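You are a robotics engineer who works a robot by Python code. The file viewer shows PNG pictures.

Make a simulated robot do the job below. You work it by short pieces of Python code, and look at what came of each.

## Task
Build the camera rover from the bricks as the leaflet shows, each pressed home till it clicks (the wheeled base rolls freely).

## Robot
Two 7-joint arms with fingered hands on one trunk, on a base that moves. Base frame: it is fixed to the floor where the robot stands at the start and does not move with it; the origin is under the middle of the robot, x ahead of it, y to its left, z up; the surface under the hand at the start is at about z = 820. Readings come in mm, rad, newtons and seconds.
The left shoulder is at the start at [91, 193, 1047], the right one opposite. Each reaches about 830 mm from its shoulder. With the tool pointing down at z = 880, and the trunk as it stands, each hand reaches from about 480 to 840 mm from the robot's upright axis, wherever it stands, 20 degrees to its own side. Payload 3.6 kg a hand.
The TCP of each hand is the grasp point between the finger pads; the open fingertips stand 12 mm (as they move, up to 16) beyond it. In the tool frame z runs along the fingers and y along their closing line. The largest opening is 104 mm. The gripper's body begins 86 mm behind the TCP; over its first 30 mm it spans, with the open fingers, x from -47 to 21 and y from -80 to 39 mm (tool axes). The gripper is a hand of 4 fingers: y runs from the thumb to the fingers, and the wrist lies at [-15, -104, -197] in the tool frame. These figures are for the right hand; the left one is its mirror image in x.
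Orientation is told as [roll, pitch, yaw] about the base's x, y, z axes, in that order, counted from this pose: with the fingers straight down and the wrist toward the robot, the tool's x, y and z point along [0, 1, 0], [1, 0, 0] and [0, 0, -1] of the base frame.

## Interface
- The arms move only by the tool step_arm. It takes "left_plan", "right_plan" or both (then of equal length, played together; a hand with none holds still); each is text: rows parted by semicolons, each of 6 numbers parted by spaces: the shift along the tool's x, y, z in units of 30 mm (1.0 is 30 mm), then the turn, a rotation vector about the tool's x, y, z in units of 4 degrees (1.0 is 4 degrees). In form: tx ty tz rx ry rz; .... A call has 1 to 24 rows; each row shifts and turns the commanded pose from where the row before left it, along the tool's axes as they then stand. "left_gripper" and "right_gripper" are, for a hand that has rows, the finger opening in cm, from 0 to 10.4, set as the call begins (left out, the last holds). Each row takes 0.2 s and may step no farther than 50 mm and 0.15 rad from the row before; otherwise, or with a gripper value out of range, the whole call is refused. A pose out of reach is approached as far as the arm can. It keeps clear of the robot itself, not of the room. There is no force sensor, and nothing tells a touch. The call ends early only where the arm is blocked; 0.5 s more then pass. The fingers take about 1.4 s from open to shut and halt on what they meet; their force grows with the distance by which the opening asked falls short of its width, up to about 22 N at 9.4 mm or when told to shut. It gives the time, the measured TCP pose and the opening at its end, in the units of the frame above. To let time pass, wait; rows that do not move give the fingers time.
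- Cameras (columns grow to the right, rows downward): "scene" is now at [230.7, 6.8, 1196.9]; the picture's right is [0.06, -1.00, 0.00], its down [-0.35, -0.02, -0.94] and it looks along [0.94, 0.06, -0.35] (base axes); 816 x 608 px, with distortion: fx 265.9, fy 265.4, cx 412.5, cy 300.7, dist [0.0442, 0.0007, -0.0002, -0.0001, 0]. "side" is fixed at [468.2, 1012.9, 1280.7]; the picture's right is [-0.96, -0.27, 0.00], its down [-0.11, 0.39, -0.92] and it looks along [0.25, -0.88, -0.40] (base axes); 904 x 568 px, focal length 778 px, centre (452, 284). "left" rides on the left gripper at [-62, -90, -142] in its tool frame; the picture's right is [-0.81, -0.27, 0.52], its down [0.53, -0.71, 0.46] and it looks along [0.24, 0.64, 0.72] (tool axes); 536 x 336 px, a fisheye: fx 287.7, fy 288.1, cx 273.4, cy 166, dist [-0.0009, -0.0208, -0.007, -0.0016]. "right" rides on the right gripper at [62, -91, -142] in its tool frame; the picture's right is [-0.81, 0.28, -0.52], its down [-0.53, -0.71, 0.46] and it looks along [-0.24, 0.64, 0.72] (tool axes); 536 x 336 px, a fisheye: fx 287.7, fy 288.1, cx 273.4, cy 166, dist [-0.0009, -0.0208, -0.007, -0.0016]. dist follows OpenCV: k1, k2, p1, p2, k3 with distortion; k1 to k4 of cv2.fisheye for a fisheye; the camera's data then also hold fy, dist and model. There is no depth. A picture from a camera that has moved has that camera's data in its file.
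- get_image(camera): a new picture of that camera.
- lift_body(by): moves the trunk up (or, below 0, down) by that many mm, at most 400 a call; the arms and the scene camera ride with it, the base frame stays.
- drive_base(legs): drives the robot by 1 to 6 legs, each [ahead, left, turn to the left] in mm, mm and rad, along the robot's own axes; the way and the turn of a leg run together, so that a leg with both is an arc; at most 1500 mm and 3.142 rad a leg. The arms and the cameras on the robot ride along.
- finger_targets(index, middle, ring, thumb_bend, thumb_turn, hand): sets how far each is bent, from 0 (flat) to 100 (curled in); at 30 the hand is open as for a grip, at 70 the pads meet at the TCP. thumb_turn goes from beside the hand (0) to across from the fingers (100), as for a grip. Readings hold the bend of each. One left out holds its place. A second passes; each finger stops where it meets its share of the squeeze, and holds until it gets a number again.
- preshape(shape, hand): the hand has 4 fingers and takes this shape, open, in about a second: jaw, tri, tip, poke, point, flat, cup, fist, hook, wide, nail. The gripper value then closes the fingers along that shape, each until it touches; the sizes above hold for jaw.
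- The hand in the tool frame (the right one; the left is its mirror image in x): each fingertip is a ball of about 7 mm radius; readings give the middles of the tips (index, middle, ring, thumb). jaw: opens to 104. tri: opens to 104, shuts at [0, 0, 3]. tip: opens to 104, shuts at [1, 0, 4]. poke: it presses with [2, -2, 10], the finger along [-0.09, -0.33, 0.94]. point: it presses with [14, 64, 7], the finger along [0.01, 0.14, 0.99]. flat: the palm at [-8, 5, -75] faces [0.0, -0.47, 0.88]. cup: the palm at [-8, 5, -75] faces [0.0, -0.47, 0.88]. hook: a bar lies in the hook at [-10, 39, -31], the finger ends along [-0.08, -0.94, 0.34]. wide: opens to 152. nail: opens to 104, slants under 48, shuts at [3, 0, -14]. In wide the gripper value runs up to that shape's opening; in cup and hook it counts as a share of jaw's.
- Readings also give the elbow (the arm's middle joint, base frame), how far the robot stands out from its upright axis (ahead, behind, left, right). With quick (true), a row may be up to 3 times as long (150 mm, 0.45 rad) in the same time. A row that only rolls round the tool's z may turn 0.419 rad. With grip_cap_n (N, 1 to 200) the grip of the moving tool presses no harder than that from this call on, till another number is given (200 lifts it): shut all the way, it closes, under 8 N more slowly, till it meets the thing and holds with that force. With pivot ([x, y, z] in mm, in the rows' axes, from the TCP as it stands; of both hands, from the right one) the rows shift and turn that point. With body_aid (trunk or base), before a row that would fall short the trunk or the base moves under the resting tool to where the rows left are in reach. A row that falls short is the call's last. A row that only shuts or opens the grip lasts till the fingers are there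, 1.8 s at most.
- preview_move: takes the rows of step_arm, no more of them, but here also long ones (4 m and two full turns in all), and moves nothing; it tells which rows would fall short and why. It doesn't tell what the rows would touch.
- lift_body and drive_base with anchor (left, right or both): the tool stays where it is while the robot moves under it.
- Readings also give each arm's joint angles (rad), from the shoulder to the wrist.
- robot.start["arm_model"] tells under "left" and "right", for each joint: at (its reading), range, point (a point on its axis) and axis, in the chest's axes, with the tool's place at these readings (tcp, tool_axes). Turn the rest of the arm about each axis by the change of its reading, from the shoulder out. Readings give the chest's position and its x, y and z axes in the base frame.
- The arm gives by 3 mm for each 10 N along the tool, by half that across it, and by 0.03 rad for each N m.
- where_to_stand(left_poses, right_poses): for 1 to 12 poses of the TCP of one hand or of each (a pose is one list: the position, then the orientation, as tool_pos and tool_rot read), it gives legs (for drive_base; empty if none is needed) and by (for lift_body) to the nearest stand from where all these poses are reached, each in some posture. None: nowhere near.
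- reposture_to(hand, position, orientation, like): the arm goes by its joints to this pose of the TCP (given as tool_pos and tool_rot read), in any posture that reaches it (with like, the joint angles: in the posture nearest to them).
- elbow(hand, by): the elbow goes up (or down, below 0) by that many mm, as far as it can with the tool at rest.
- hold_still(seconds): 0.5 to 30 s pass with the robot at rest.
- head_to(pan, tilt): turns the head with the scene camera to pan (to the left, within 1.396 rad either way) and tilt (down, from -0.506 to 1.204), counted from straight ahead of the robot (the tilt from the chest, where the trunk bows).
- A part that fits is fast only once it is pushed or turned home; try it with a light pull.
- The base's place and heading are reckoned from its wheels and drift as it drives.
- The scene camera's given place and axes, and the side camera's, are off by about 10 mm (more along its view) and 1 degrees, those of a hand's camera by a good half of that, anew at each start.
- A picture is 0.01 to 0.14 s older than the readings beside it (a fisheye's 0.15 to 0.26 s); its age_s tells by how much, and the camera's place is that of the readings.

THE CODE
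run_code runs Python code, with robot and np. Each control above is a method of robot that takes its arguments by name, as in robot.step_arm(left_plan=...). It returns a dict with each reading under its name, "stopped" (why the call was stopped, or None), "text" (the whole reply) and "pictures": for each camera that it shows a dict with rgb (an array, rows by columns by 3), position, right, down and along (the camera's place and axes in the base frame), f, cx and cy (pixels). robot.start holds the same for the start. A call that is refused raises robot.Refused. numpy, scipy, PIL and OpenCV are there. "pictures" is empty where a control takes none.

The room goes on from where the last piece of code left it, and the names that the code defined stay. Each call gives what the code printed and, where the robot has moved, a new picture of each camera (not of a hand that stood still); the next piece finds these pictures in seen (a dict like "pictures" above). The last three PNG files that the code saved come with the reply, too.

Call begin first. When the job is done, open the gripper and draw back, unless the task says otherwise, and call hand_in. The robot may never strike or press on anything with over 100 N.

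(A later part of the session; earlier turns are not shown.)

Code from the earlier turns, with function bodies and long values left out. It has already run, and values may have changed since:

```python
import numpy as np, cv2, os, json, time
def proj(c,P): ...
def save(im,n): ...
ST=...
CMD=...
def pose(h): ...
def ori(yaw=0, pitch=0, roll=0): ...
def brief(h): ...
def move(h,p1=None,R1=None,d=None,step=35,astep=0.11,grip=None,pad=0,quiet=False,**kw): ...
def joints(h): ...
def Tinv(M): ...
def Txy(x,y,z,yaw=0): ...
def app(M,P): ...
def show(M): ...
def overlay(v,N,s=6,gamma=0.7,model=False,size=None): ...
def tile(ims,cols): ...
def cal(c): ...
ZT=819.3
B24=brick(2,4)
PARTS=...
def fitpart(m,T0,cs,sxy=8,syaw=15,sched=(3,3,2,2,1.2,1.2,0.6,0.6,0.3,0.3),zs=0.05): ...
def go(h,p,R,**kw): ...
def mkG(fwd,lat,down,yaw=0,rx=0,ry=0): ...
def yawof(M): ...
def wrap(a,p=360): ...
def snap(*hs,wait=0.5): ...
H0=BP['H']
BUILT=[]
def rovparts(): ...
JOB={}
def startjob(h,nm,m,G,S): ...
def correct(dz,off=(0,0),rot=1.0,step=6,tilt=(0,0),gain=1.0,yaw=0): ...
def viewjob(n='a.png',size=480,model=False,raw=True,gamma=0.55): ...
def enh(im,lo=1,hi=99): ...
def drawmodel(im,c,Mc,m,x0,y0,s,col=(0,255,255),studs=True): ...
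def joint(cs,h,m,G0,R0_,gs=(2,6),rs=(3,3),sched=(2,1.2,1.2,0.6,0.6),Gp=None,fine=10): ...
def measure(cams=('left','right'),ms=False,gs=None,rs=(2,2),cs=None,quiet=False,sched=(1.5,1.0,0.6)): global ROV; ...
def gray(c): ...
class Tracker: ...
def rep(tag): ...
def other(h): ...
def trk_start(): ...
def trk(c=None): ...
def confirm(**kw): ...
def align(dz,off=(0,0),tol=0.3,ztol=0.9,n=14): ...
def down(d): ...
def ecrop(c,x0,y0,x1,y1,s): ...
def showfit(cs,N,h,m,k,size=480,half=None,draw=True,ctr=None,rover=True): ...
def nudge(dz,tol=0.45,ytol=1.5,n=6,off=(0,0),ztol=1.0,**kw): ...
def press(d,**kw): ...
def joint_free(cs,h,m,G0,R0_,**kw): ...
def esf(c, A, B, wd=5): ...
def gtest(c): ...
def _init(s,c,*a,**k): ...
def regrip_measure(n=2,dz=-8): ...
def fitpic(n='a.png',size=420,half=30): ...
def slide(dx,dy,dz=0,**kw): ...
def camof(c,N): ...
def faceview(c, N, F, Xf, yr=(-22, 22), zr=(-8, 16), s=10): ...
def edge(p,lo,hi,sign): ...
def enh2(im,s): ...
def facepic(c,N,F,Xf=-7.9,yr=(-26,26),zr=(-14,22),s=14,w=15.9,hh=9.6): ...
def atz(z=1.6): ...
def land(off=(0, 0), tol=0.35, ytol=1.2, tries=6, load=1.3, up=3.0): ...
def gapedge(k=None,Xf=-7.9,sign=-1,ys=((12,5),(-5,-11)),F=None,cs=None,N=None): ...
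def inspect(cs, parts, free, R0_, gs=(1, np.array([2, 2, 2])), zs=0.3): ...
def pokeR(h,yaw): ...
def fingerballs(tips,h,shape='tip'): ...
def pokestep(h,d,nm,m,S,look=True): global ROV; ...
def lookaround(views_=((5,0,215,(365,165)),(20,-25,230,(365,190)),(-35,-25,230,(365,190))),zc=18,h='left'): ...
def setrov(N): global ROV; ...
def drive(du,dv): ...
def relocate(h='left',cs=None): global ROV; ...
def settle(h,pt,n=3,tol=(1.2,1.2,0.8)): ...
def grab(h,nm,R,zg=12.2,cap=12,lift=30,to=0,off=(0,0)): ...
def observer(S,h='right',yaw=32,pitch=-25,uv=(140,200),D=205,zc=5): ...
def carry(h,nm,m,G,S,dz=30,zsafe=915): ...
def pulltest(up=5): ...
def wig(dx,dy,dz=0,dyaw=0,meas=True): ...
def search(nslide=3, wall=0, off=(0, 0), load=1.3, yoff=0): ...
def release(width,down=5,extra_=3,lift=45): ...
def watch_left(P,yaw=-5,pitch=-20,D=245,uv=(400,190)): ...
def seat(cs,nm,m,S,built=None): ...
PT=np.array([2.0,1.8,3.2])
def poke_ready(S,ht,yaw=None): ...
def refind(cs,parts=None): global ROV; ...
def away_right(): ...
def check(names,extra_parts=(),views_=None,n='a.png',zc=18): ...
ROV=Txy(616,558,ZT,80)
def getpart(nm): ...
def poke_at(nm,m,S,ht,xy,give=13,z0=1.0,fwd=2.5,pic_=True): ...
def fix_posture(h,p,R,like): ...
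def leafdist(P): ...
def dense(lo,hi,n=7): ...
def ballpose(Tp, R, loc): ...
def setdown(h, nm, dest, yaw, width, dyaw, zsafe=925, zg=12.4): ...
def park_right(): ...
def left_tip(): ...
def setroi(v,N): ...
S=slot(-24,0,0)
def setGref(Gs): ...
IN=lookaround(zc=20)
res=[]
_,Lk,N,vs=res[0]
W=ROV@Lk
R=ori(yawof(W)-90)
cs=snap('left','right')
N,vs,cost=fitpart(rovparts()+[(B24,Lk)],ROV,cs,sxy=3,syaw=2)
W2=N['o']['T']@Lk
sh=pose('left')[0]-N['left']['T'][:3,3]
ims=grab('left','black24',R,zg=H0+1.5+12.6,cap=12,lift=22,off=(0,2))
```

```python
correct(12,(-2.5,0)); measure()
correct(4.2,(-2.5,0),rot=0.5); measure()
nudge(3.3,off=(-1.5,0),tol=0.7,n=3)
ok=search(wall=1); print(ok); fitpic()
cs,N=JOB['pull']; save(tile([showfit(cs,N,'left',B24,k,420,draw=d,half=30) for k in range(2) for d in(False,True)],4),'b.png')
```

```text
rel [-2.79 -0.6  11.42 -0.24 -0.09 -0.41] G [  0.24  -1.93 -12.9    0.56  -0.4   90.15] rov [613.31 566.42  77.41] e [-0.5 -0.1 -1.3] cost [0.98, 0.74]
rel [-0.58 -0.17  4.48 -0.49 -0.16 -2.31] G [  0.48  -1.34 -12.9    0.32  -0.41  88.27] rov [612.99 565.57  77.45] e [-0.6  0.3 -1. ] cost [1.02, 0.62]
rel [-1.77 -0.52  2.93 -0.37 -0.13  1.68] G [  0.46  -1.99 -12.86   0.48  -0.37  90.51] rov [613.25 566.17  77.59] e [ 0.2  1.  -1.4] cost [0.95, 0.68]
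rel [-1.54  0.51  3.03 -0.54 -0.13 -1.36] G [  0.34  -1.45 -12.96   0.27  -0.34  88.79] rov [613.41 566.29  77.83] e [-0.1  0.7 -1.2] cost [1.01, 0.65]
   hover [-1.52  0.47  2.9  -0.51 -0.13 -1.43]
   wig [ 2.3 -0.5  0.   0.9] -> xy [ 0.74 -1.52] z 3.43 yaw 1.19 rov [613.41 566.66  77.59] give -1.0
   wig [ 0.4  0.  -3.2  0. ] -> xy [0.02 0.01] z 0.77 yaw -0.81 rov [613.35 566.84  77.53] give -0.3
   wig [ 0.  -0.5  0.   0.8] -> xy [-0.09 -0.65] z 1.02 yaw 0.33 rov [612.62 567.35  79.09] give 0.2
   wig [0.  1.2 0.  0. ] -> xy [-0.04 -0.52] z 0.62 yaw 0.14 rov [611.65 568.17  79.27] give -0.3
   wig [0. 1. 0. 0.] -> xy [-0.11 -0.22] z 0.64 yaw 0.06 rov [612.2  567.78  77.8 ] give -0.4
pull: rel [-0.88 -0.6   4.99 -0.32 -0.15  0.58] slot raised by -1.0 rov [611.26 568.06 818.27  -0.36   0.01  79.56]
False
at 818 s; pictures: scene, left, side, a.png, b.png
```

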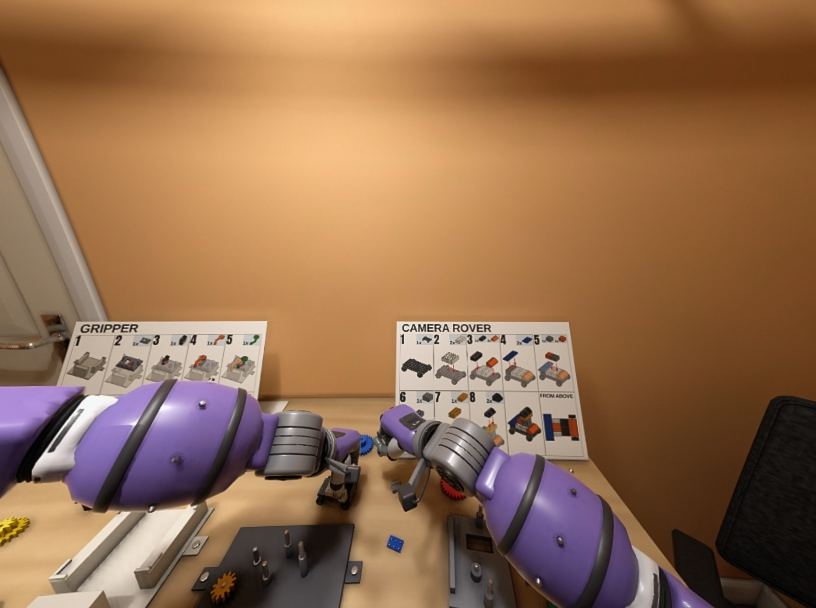

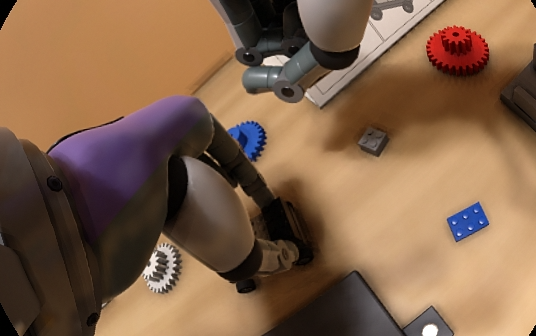

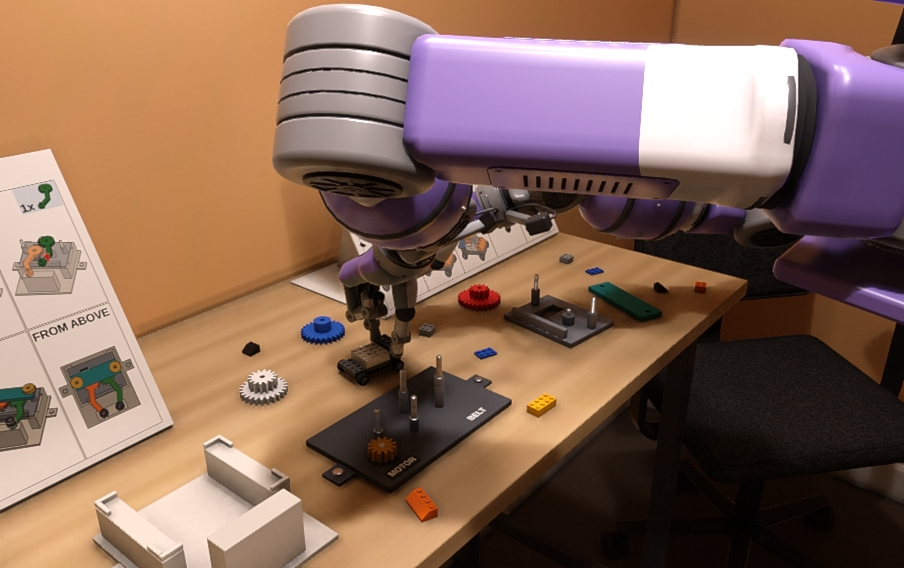

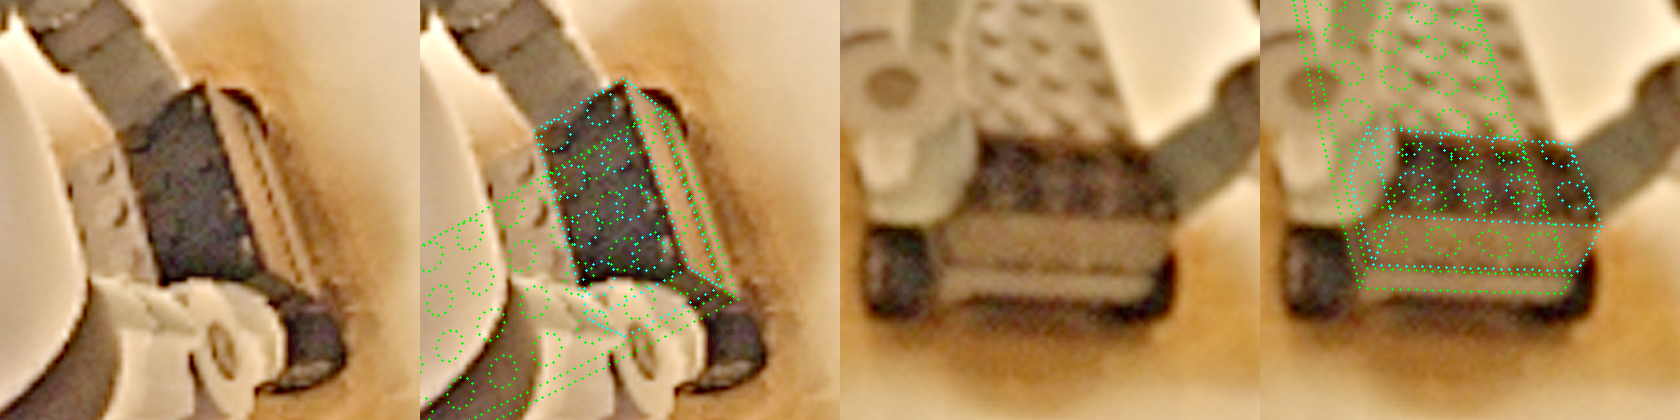

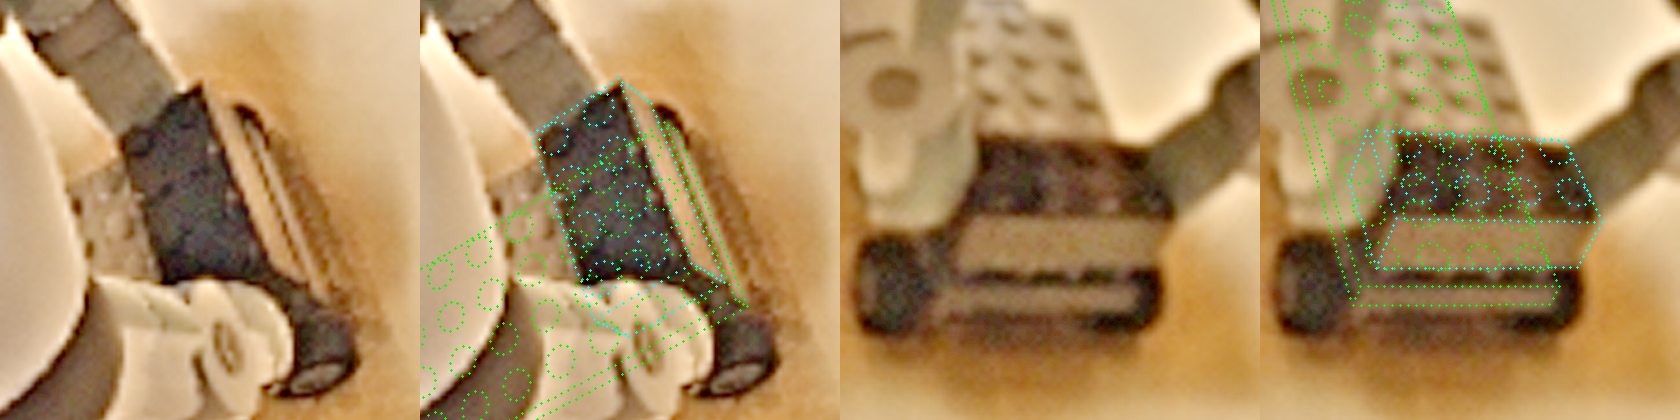

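```python
def search(nslide=2,wall=0,off=(0,0),load=1.3,yoff=0,push=3.5,pull=True,zc=1.3):
    h=JOB['h']; measure(quiet=True); s=show(JOB['rel']); print('   hover',s)
    if s[2]>4: wig(0,0,3.2-s[2]); s=show(JOB['rel'])
    wig(off[0]-s[0]+wall*0.8,off[1]-s[1],0,-0.5*(s[5]-yoff)); s=show(JOB['rel'])
    wig(wall*0.3 if wall else 0,0,-(s[2]-zc+load))
    for i in range(nslide):
        xy=atz(zc); yw=show(JOB['rel'])[5]-yoff; ey=off[1]-xy[1]; ex=off[0]-xy[0]
        wig(ex+0.3*np.sign(ex) if abs(ex)>0.45 else 0,ey+0.5*np.sign(ey),0,-yw if abs(yw)>1.0 else 0)
    if push:
        move(h,d=[0,0,-push],step=1.5,quiet=True); wig(0,0,0); JOB['pushed']=(JOB['cs'],JOB['N']); move(h,d=[0,0,push],step=2,quiet=True)
    if not pull: return None
    rel,zs=pulltest(); return bool(rel[2]<2.4 and zs>1.0)
ok=search(wall=1); print(ok); fitpic()
cs,N=JOB['pull']; save(tile([showfit(cs,N,'left',B24,k,420,draw=d,half=30) for k in range(2) for d in(False,True)],4),'b.png')
```

```text
hover [-0.38  0.08  4.89 -0.45 -0.2  -1.26]
   wig [ 0.   0.  -1.7  0. ] -> xy [ 0.19 -0.38] z 3.78 yaw -1.42 rov [611.28 567.59  79.75] give -0.6
   wig [ 1.5 -1.   0.   0.7] -> xy [ 0.73 -1.5 ] z 4.23 yaw -0.89 rov [611.81 568.03  79.8 ] give -0.2
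   wig [ 0.3  0.  -4.2  0. ] -> xy [-0.1   0.53] z 1.05 yaw 0.95 rov [611.48 568.45  79.72] give 0.9
   wig [ 0.  -0.9  0.   0. ] -> xy [-0.1  -0.59] z 0.93 yaw -0.23 rov [611.64 569.04  79.79] give 0.8
   wig [0.  1.2 0.  0. ] -> xy [-0.06 -0.58] z 0.81 yaw -0.16 rov [611.98 569.1   78.99] give 0.8
   wig [0 0 0 0] -> xy [ 0.02 -0.37] z 0.07 yaw -0.34 rov [611.77 569.43  79.12] give 3.3
pull: rel [ 0.46 -0.75  0.75 -0.34 -0.79 -0.36] slot raised by 2.9 rov [612.19 569.74 821.9    0.09   0.83  79.15]
True
at 827 s; pictures: scene, side, a.png, b.png
```

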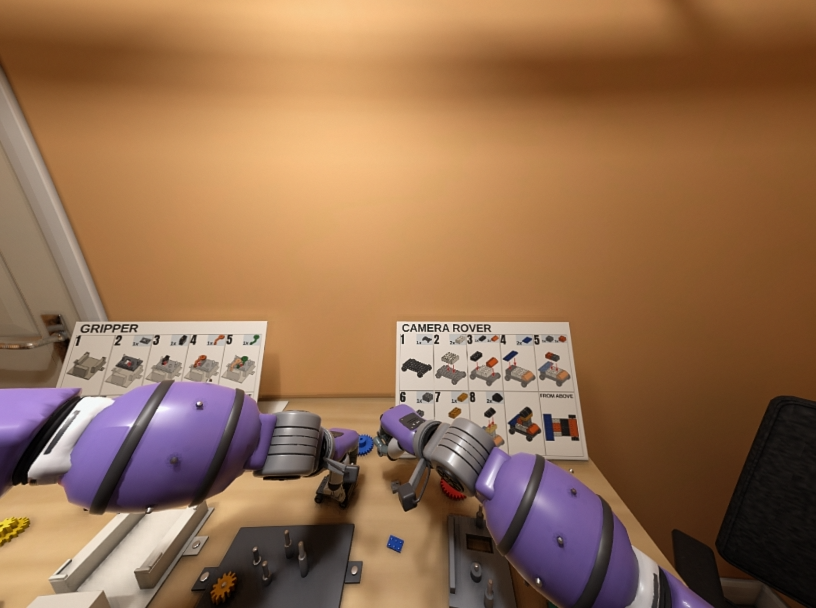

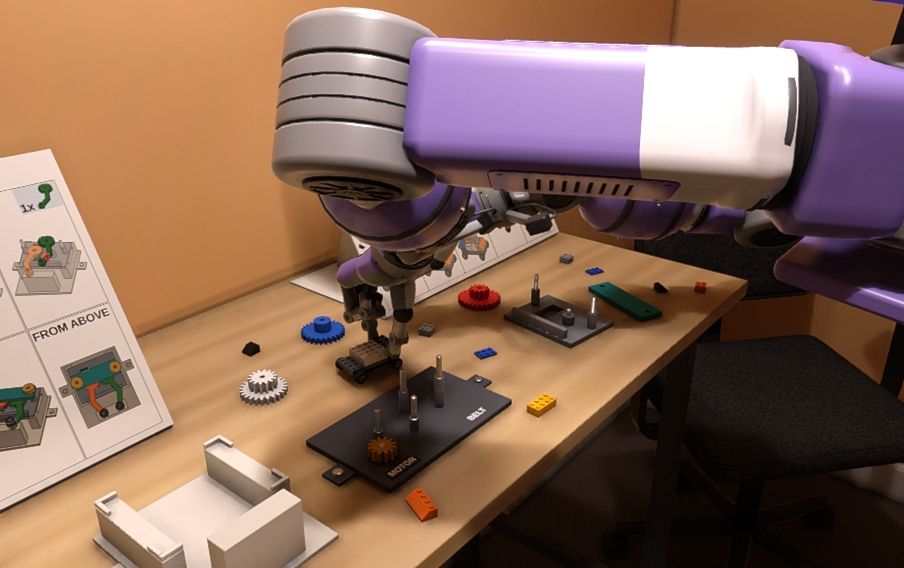

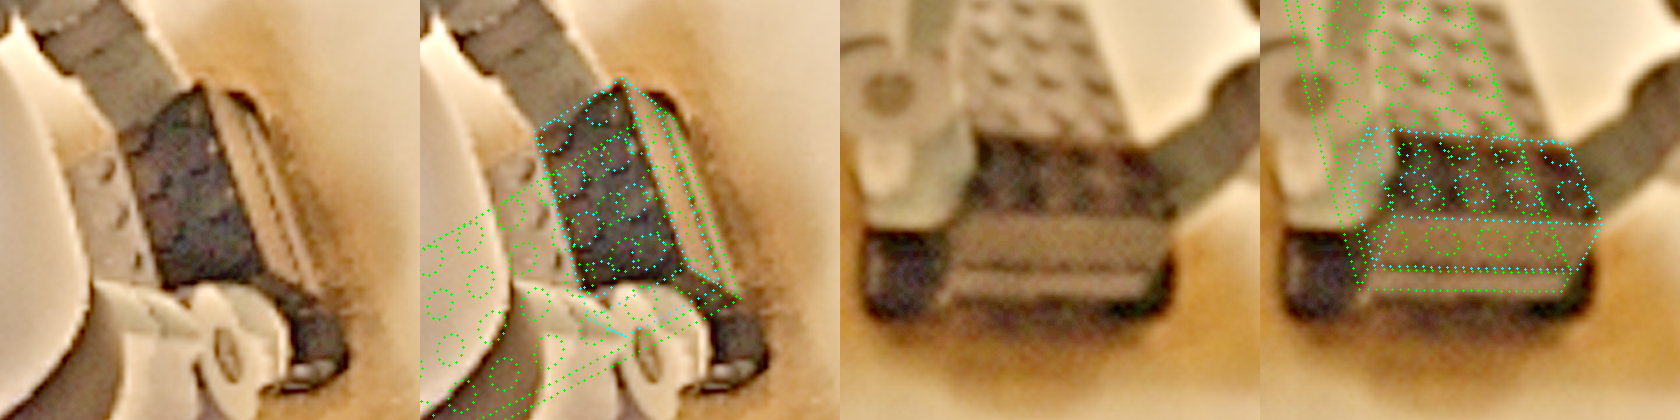

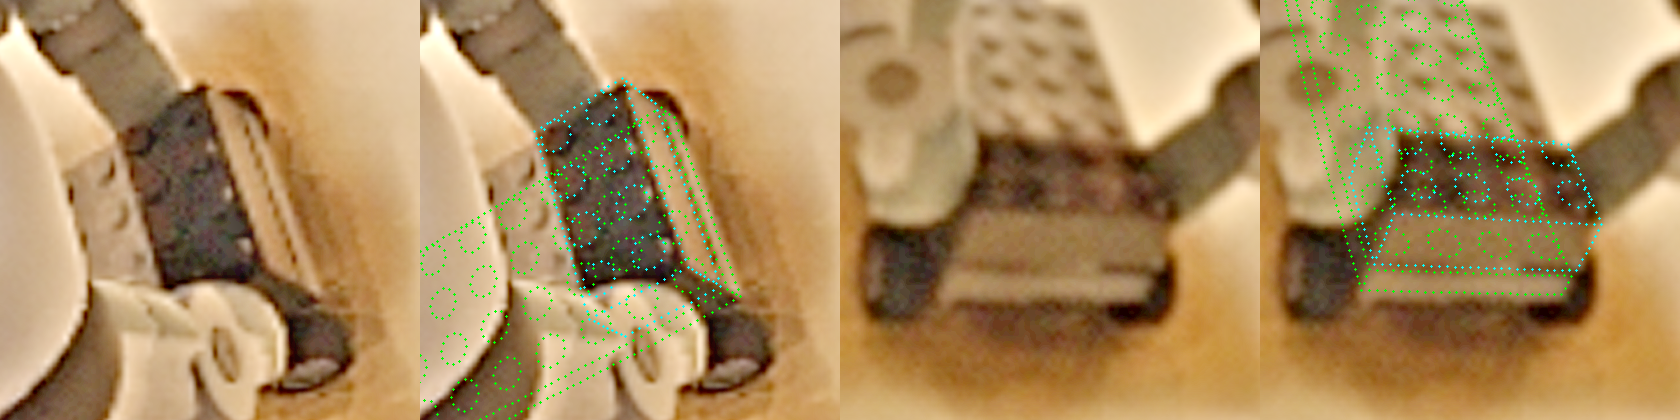

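```python
release(32,down=4,extra_=1)
go('right',[600,420,950],ori(45,-20),quiet=True)
watch_left(app(ROV@S,[0,0,0])[0])
def glance(nm,m,S,z0=1.0,n='a.png'):
    cs=snap('left'); refind(cs,rovparts()+[(m,S@Txy(0,0,z0))]); N,vs=inspect(cs,BUILT+[(nm,m,S@Txy(0,0,z0))],[nm],ROV,gs=(np.array([1.5,1.5,0.4]),np.array([1,1,3]))); setrov(N)
    save(tile([overlay(vs[0],N,size=500,gamma=0.5),ecrop(vs[0].c,*vs[0].roi,5)],2),n); return show(N[nm]['T'])
g=glance('black24',B24,S)
```

```text
rover [610.03 569.05  79.31] [1.07, 1.07, 1.07, 1.3, 1.38]
black24 [ 0.37 -0.22 -0.14 -0.44 -0.59  0.05] sd [0.15 0.41 0.36 0.5  0.74 0.3 ]
at 838 s; pictures: scene, right, left, side, a.png
```

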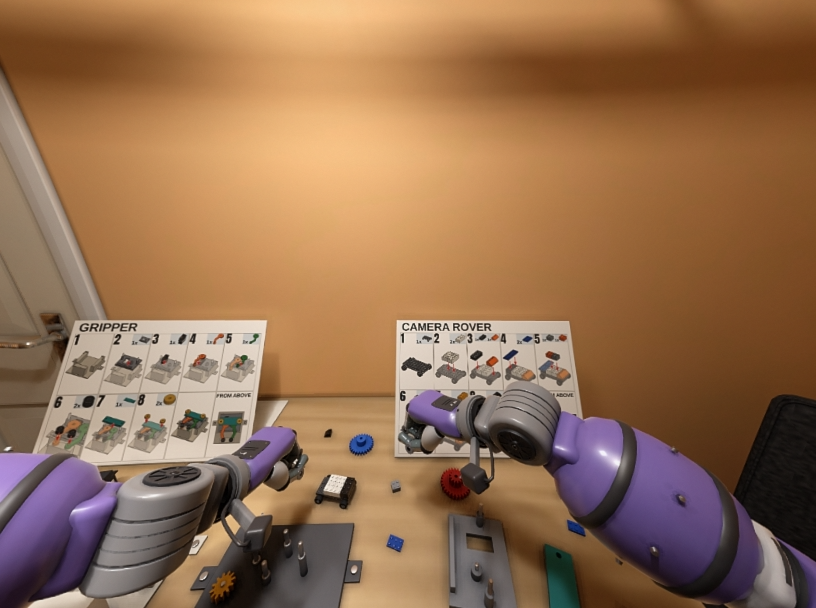

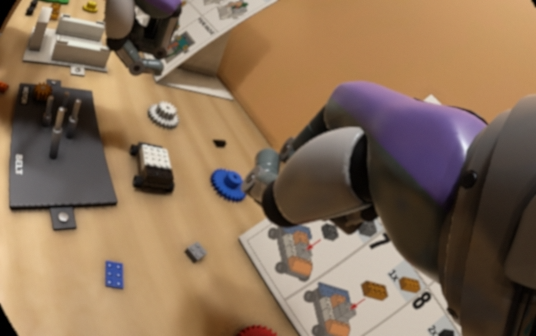

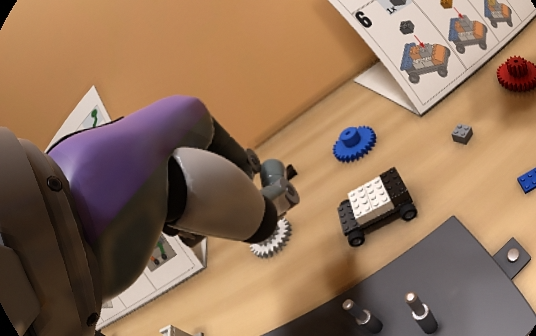

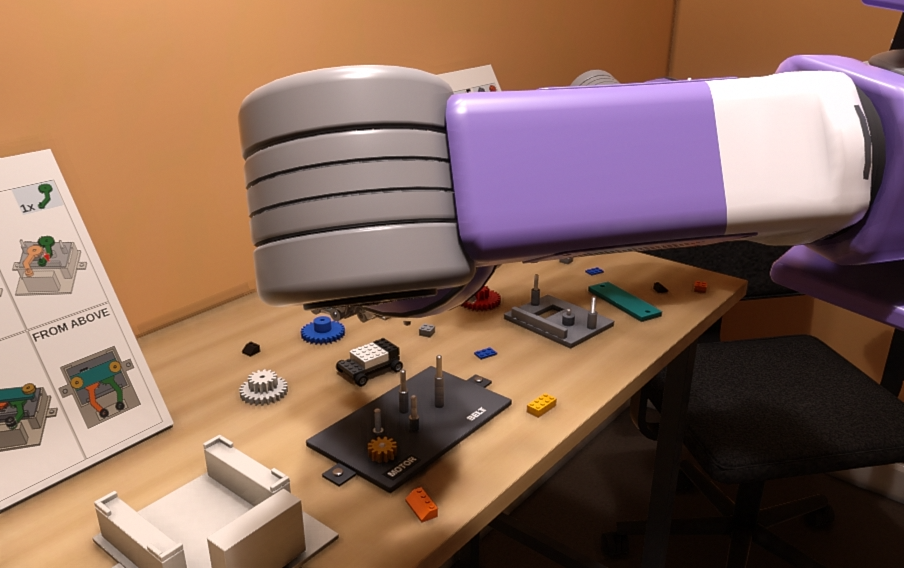

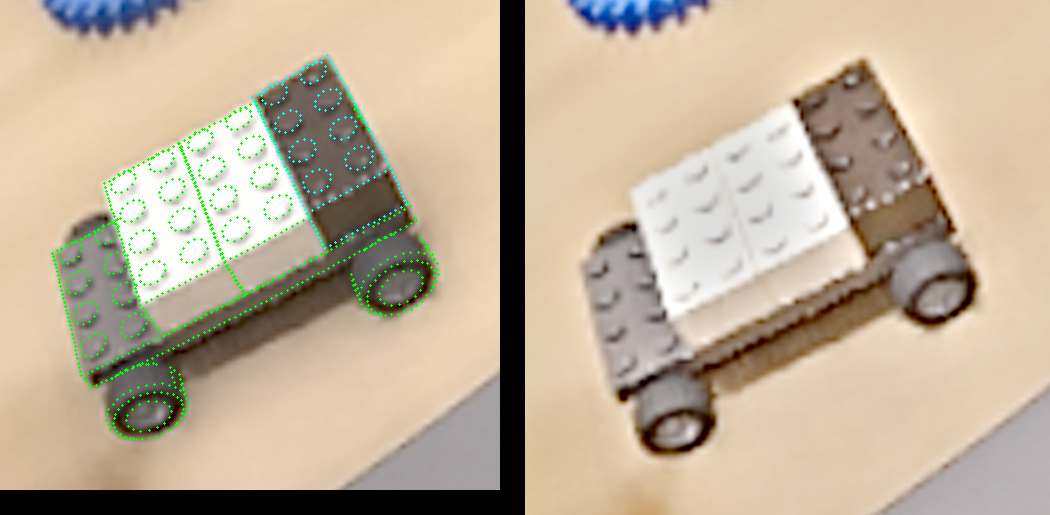

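```python
def tiprel(parts,S,show_=True):
    global ROV
    cs=snap('left','right'); N,vs,cost=fitpart(parts,ROV,cs,sxy=4,syaw=3,sched=(3,2,2,1.2,1.2,0.6)); r_=show(N['o']['T']); ROV=Txy(r_[0],r_[1],ZT,r_[5])
    t=app(Tinv(N['o']['T']@S)@N['right']['T'],ST['right_fingertips'][0])[0]
    if show_: print('   tip in part frame',t.round(1),'rov',r_[[0,1,5]],'cost',[round(v.cost,2) for v in vs])
    return t,cs,N,vs
def poke_hover(m,S,ht,xy,z0=1.0,tol=0.9):
    h='right'; Rp=CMD[h][1]; parts=rovparts()+[(m,S@Txy(0,0,z0))]; tg=np.array([xy[0],xy[1],ht+z0+1.7+7+3])
    e=pose(h)[0]-CMD[h][0]; move(h,app(ROV@S,tg+[0,0,5])[0]-Rp@PT-e,Rp,step=8,quiet=True)
    for k in range(4):
        t,cs,N,vs=tiprel(parts,S); d=tg-t
        if np.abs(d[:2]).max()<tol and abs(d[2])<1.5: break
        move(h,d=(ROV@S)[:3,:3]@(d*[0.85,0.85,1]),step=8,quiet=True)
    return t,cs
def rovpic(c,S,z=6,half=45,s=4):
    u=proj(cal(c),app(ROV@S,[0,0,z]))[0]; return ecrop(c,u[0]-half,u[1]-half,u[0]+half,u[1]+half,s)
Rp=poke_ready(S,9.6)
t,cs=poke_hover(B24,S,9.6,(3.5,-7.5))
ims=[rovpic(c,S) for c in cs]
e0=float(np.clip((pose('right')[0]-CMD['right'][0])[2],-1,1.5)); move('right',d=[0,0,-6],step=2,quiet=True)
t,cs,N,vs=tiprel(rovparts()+[(B24,S@Txy(0,0,1))],S); brief('right'); ims+=[rovpic(c,S) for c in cs]
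save(tile(ims,4),'a.png')
```

```text
tip in part frame [ 3.8 -6.2 29. ] rov [610.77 569.71  79.21] cost [1.22, 0.83]
   tip in part frame [ 4.1 -7.  22. ] rov [610.83 569.45  79.11] cost [1.22, 0.88]
   tip in part frame [ 4.3 -8.6 17.6] rov [610.54 569.07  79.13] cost [1.17, 0.87]
right [618.  547.9 854.7] [  5.6 -19.5  78.2] err [-0.6  3.   0.7] [ 0.23  0.04 -0.15] open 0.0 stop None t 846.8
at 848 s; pictures: scene, right, side, a.png
```

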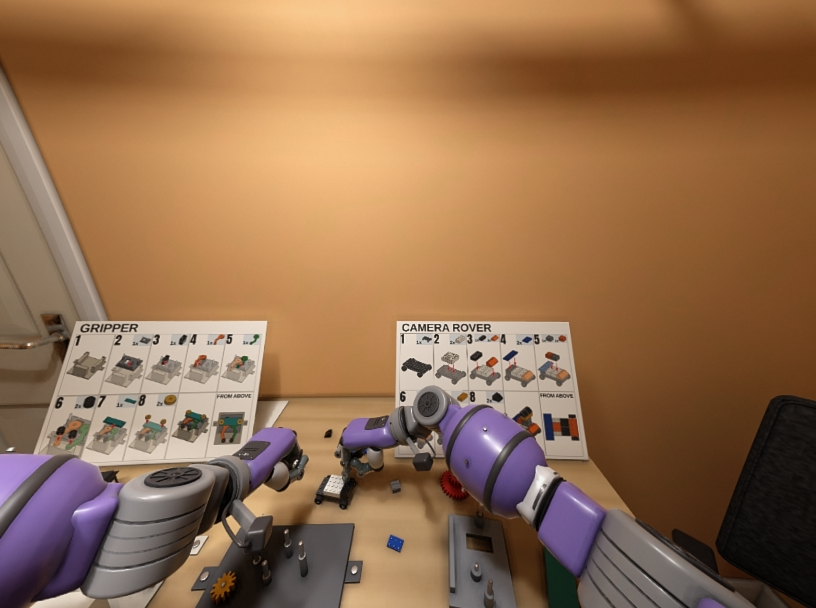

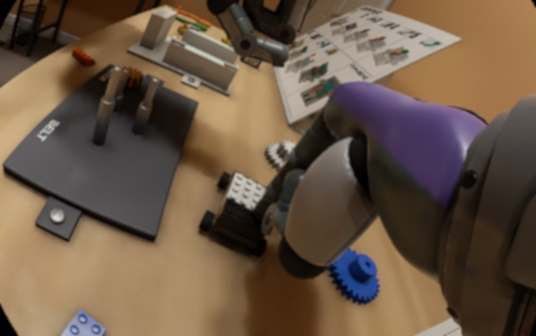

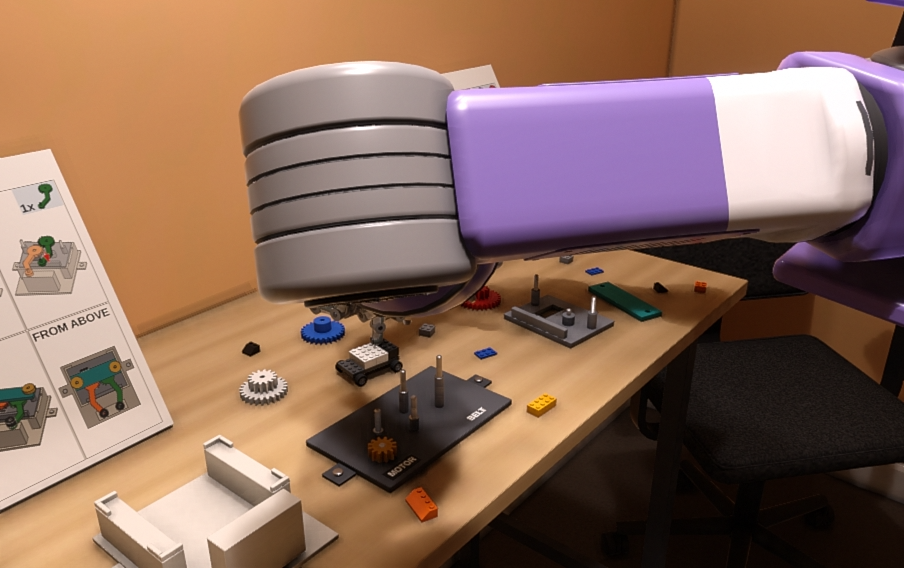

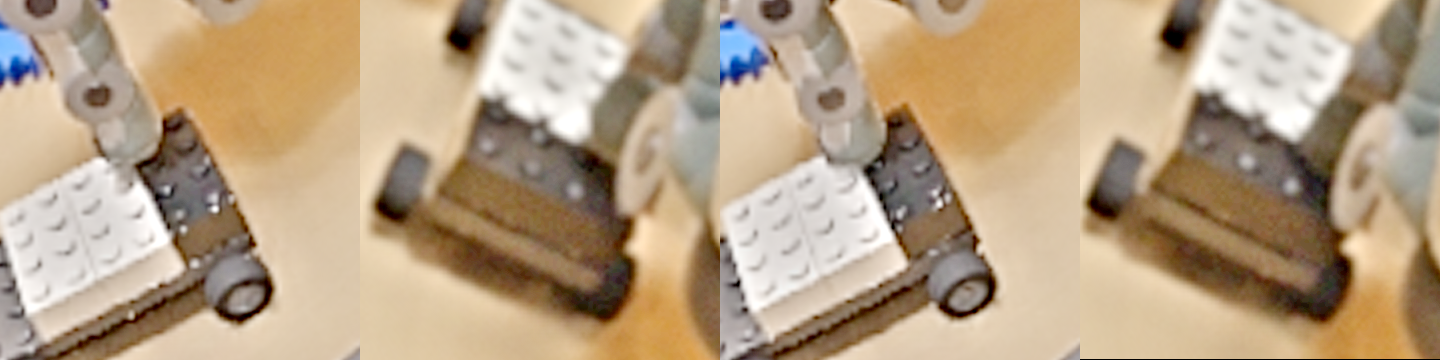

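```python
def poke_press(m,S,e0,give=13,z0=0.5,stage=5,lift=True):
    h='right'; ims=[]; parts=rovparts()+[(m,S@Txy(0,0,z0))]
    for k in range(6):
        cur=(pose(h)[0]-CMD[h][0])[2]-e0
        if cur>give-1: break
        move(h,d=[0,0,-min(give-cur,stage)],step=1.5,quiet=True); t,cs,N,vs=tiprel(parts,S,False); cur=(pose(h)[0]-CMD[h][0])[2]-e0
        print('   ~%d N tip'%(cur/0.3),t.round(1),'rov',show(ROV)[[0,1,5]],'cost',round(vs[0].cost,2))
    ims=[rovpic(c,S) for c in cs]
    if lift:
        move(h,d=[0,0,max(cur,0)+1],step=2,quiet=True); move(h,d=[0,0,10],step=5,quiet=True)
    return ims
print(e0)
ims=poke_press(B24,S,e0); t,cs,N,vs=tiprel(rovparts()+[(B24,S@Txy(0,0,0.4))],S); ims+=[rovpic(c,S) for c in cs]
save(tile(ims,4),'a.png')
```

```text
-0.2908134421309114
   ~21 N tip [ 3.5 -8.8 17.2] rov [611.37 569.89  79.28] cost 1.22
   ~35 N tip [ 3.7 -8.5 17.5] rov [612.61 574.41  79.31] cost 1.16
   ~43 N tip [ 4.1 -8.6 17.4] rov [612.58 574.14  79.41] cost 1.16
   tip in part frame [-0.3 -9.  27.2] rov [611.8  572.68  79.36] cost [1.14, 0.78]
at 857 s; pictures: scene, right, side, a.png
```

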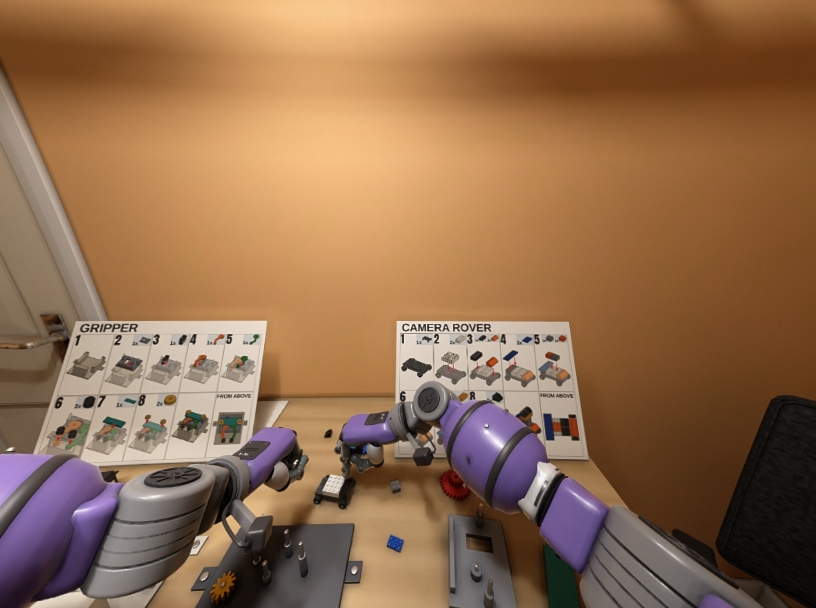

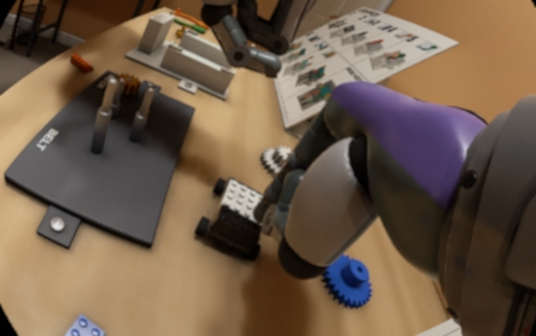

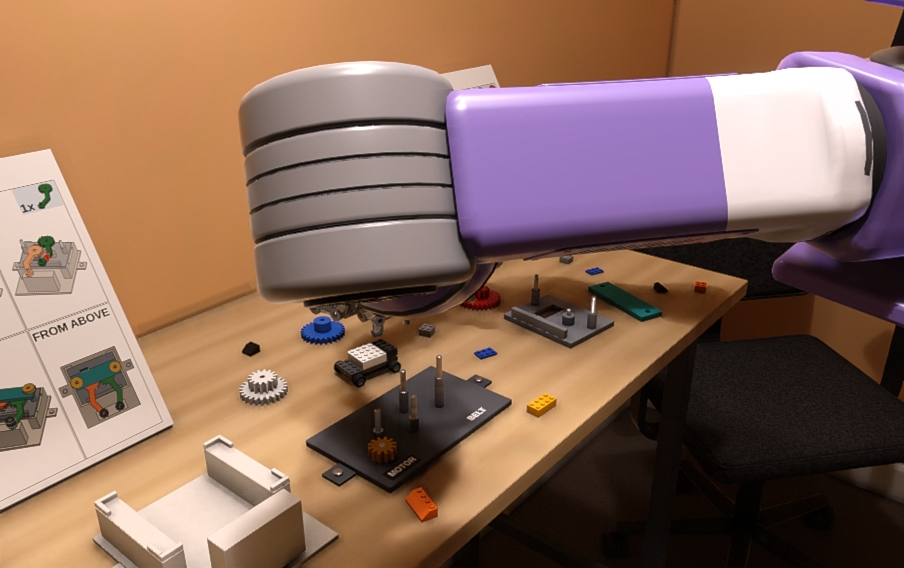

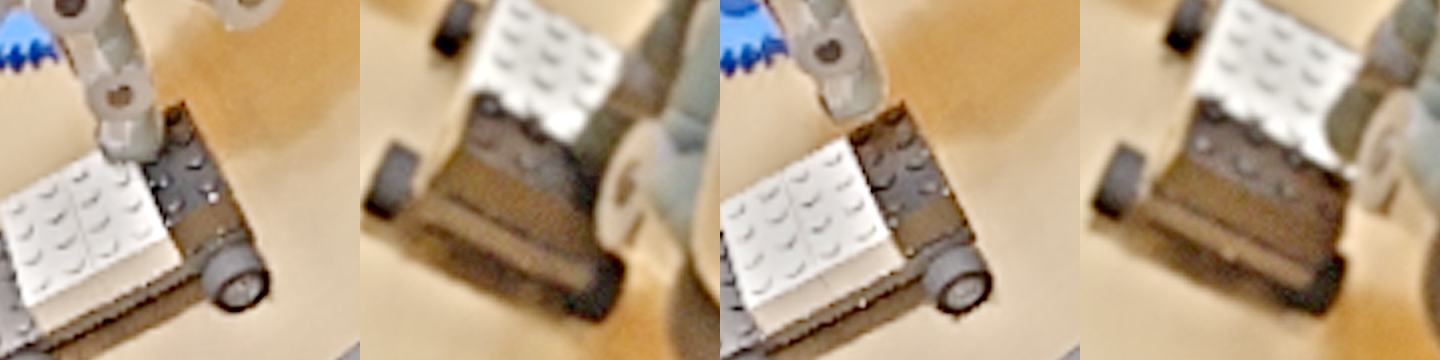

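```python
def poke2(m,S,ht,xy,give=13,z0=0.8,stage=5):
    t,cs=poke_hover(m,S,ht,xy,z0); e0=float(np.clip((pose('right')[0]-CMD['right'][0])[2],-1,1.5))
    move('right',d=[0,0,-(t[2]-(ht+z0+1.7+6))-2],step=2,quiet=True)
    return poke_press(m,S,e0,give,z0=0.4,stage=stage)
ims=poke2(B24,S,9.6,(1.5,7.5)); save(tile(ims,4),'b.png')
away_right(); IN,N=check(['black24'],[('black24',B24,S)])
```

```text
tip in part frame [-1.2  7.6 27.3] rov [611.83 572.07  79.36] cost [1.26, 1.27]
   tip in part frame [-0.4  7.8 23.4] rov [612.17 571.93  79.41] cost [1.33, 1.3]
   tip in part frame [-0.2  9.  22.8] rov [611.89 572.27  79.43] cost [1.39, 1.3]
   tip in part frame [ 2.3  7.8 21.9] rov [612.04 572.38  79.45] cost [1.37, 1.31]
   ~23 N tip [ 2.9  6.3 17.2] rov [613.35 575.97  79.37] cost 1.32
   ~36 N tip [ 3.3  6.9 16.7] rov [613.4  580.06  79.4 ] cost 1.25
   ~42 N tip [ 2.2  6.  16.9] rov [613.41 578.27  79.39] cost 1.33
rover [613.26 575.78  79.57] [1.03, 1.03, 1.85, 1.03, 1.14]
black24 [ 0.01 -0.3   0.49  0.04  2.14 -0.06] sd [0.07 0.1  0.09 0.27 0.43 0.18]
[612.6  575.55 819.39  -0.05   0.02  79.43]
at 881 s; pictures: scene, right, left, side, b.png, a.png
```

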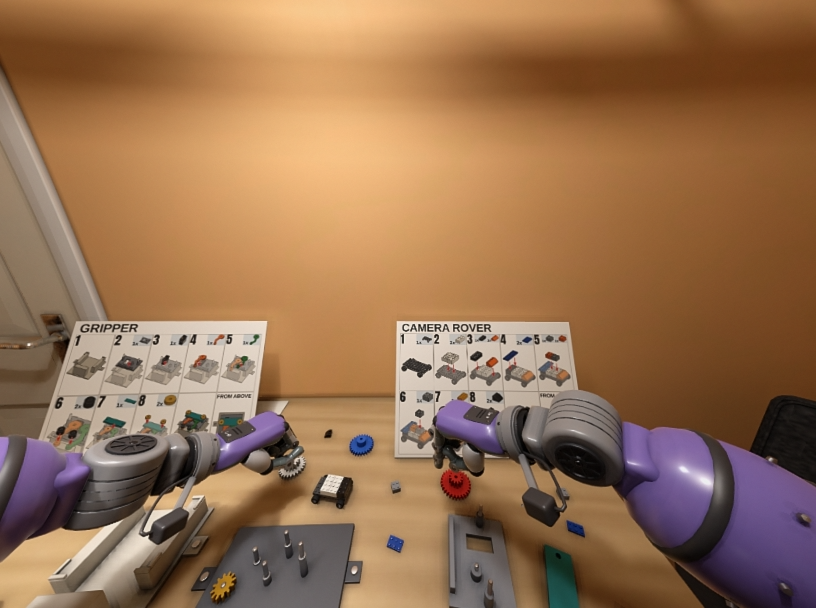

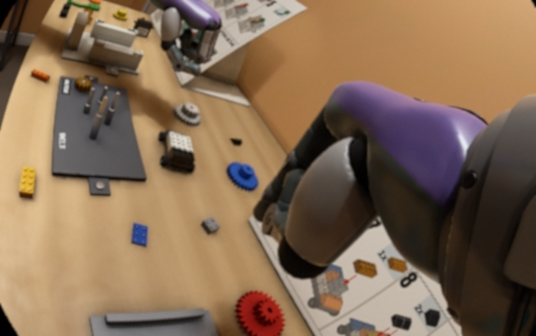

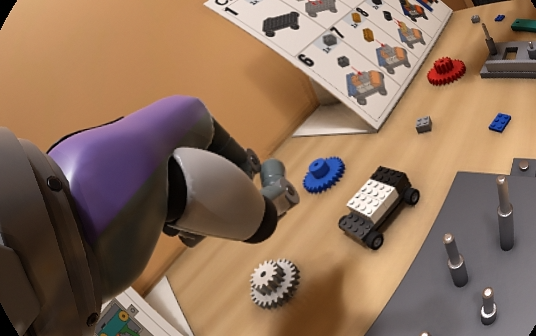

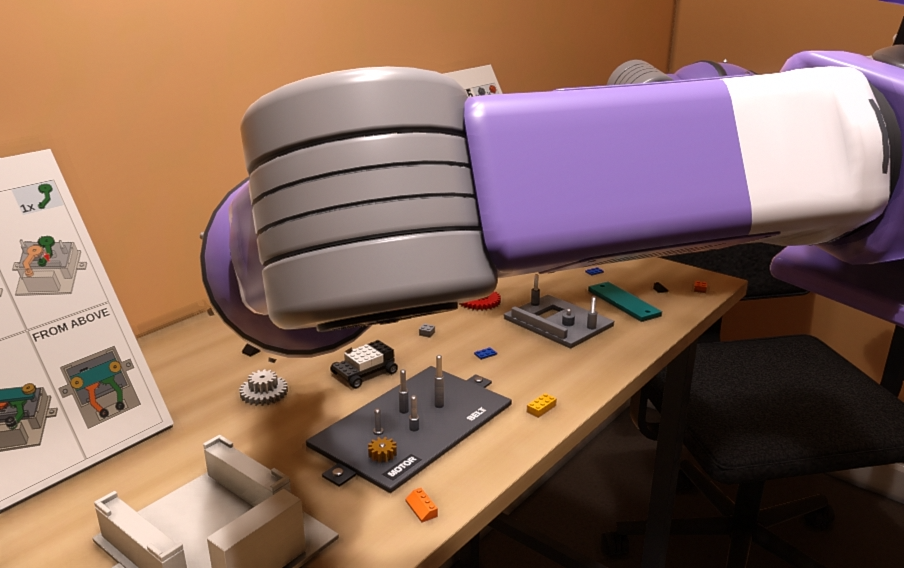

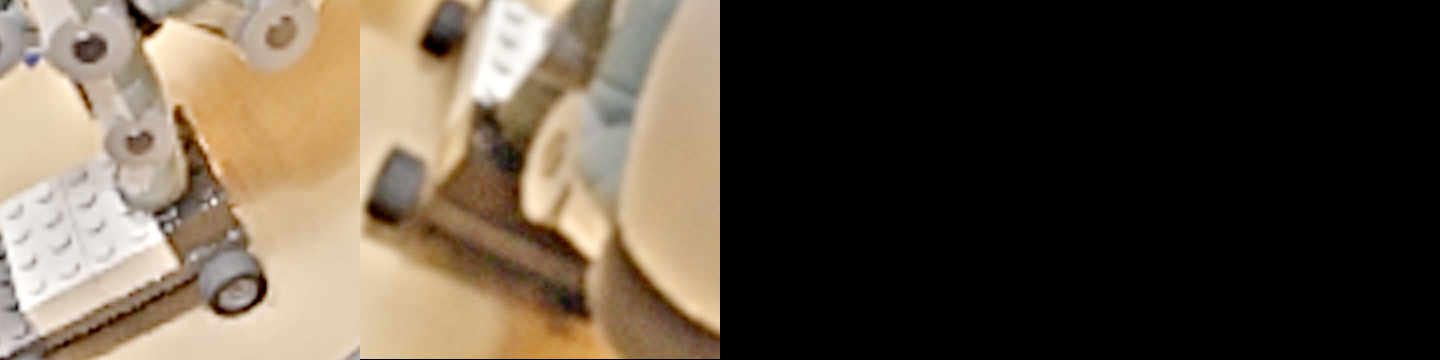

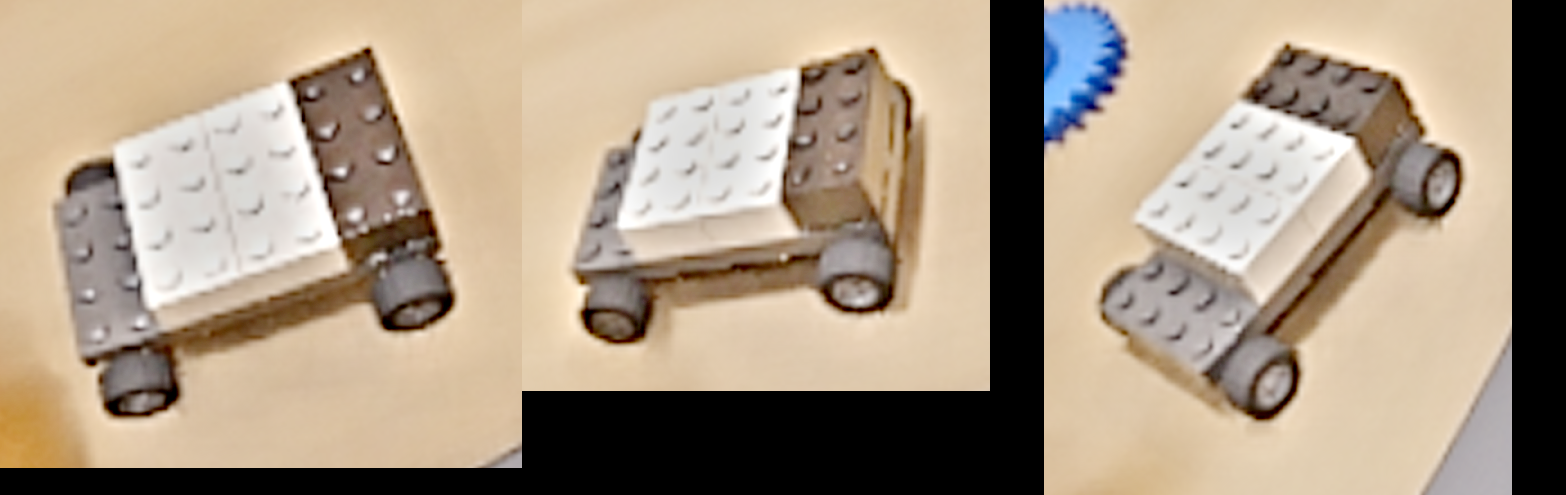

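```python
def poke3(m,S,ht,xy,give=13,z0=0.5,stage=4,tolx=(1.2,1.2),toly=2.0,tries=5,lift=True):
    h='right'; Rp=CMD[h][1]; parts=rovparts()+[(m,S@Txy(0,0,z0))]; zt=ht+z0+1.7+6.2; tg=np.array([xy[0],xy[1],zt+3])
    e=pose(h)[0]-CMD[h][0]; move(h,app(ROV@S,tg+[0,0,4])[0]-Rp@PT-e,Rp,step=8,quiet=True); t=tiprel(parts,S,False)[0]
    for k in range(tries):
        for j in range(4):
            d=tg-t
            if abs(d[0])<0.8 and abs(d[1])<1.3 and abs(d[2])<1.5: break
            move(h,d=(ROV@S)[:3,:3]@(d*[0.85,0.85,1]),step=8,quiet=True); t=tiprel(parts,S,False)[0]
        e0=float(np.clip((pose(h)[0]-CMD[h][0])[2],-1,1.5)); t0=t
        move(h,d=[0,0,-(t[2]-zt)-1.2],step=6,quiet=True); t,cs,N,vs=tiprel(parts,S,False); print('  hover',t0.round(1),'touch',t.round(1),'cost',round(vs[0].cost,2))
        if -tolx[0]<t[0]-xy[0]<tolx[1] and abs(t[1]-xy[1])<toly: break
        move(h,d=[0,0,4.5],step=6,quiet=True); t=tiprel(parts,S,False)[0]
    else:
        print('no good touch'); return [rovpic(c,S) for c in cs]
    c0=vs[0].cost
    for k in range(7):
        cur=(pose(h)[0]-CMD[h][0])[2]-e0
        if cur>give-1: break
        move(h,d=[0,0,-min(give-cur,2 if k==0 else stage)],step=1.5,quiet=True); t,cs,N,vs=tiprel(parts,S,False); cur=(pose(h)[0]-CMD[h][0])[2]-e0
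        print('   ~%d N tip'%(cur/0.3),t.round(1),'rov',show(ROV)[[0,1,5]],'cost',round(vs[0].cost,2))
        if t[2]<zt-3.2 or vs[0].cost>c0+0.3: print('   looks wrong, backing off'); break
    ims=[rovpic(c,S) for c in cs]
    if lift: move(h,d=[0,0,max(cur,0)+1],step=2,quiet=True); move(h,d=[0,0,9],step=5,quiet=True)
    return ims
watch_left(app(ROV@S,[0,0,0])[0]); Rp=poke_ready(S,9.6)
ims=poke3(B24,S,9.6,(0.2,8)); save(tile(ims,4),'a.png')
```

```text
hover [-0.3  7.9 21.7] touch [ 0.9  7.2 19.5] cost 1.35
   ~8 N tip [ 0.3  7.1 16.3] rov [613.09 577.35  79.39] cost 1.32
   ~21 N tip [ 2.9  7.2 17.6] rov [613.3  579.57  79.3 ] cost 1.27
   ~30 N tip [-0.4  8.4 15.9] rov [613.31 578.59  79.39] cost 1.33
   ~42 N tip [ 4.1  8.8 18. ] rov [613.   577.93  79.5 ] cost 1.29
at 905 s; pictures: scene, right, left, side, a.png
```

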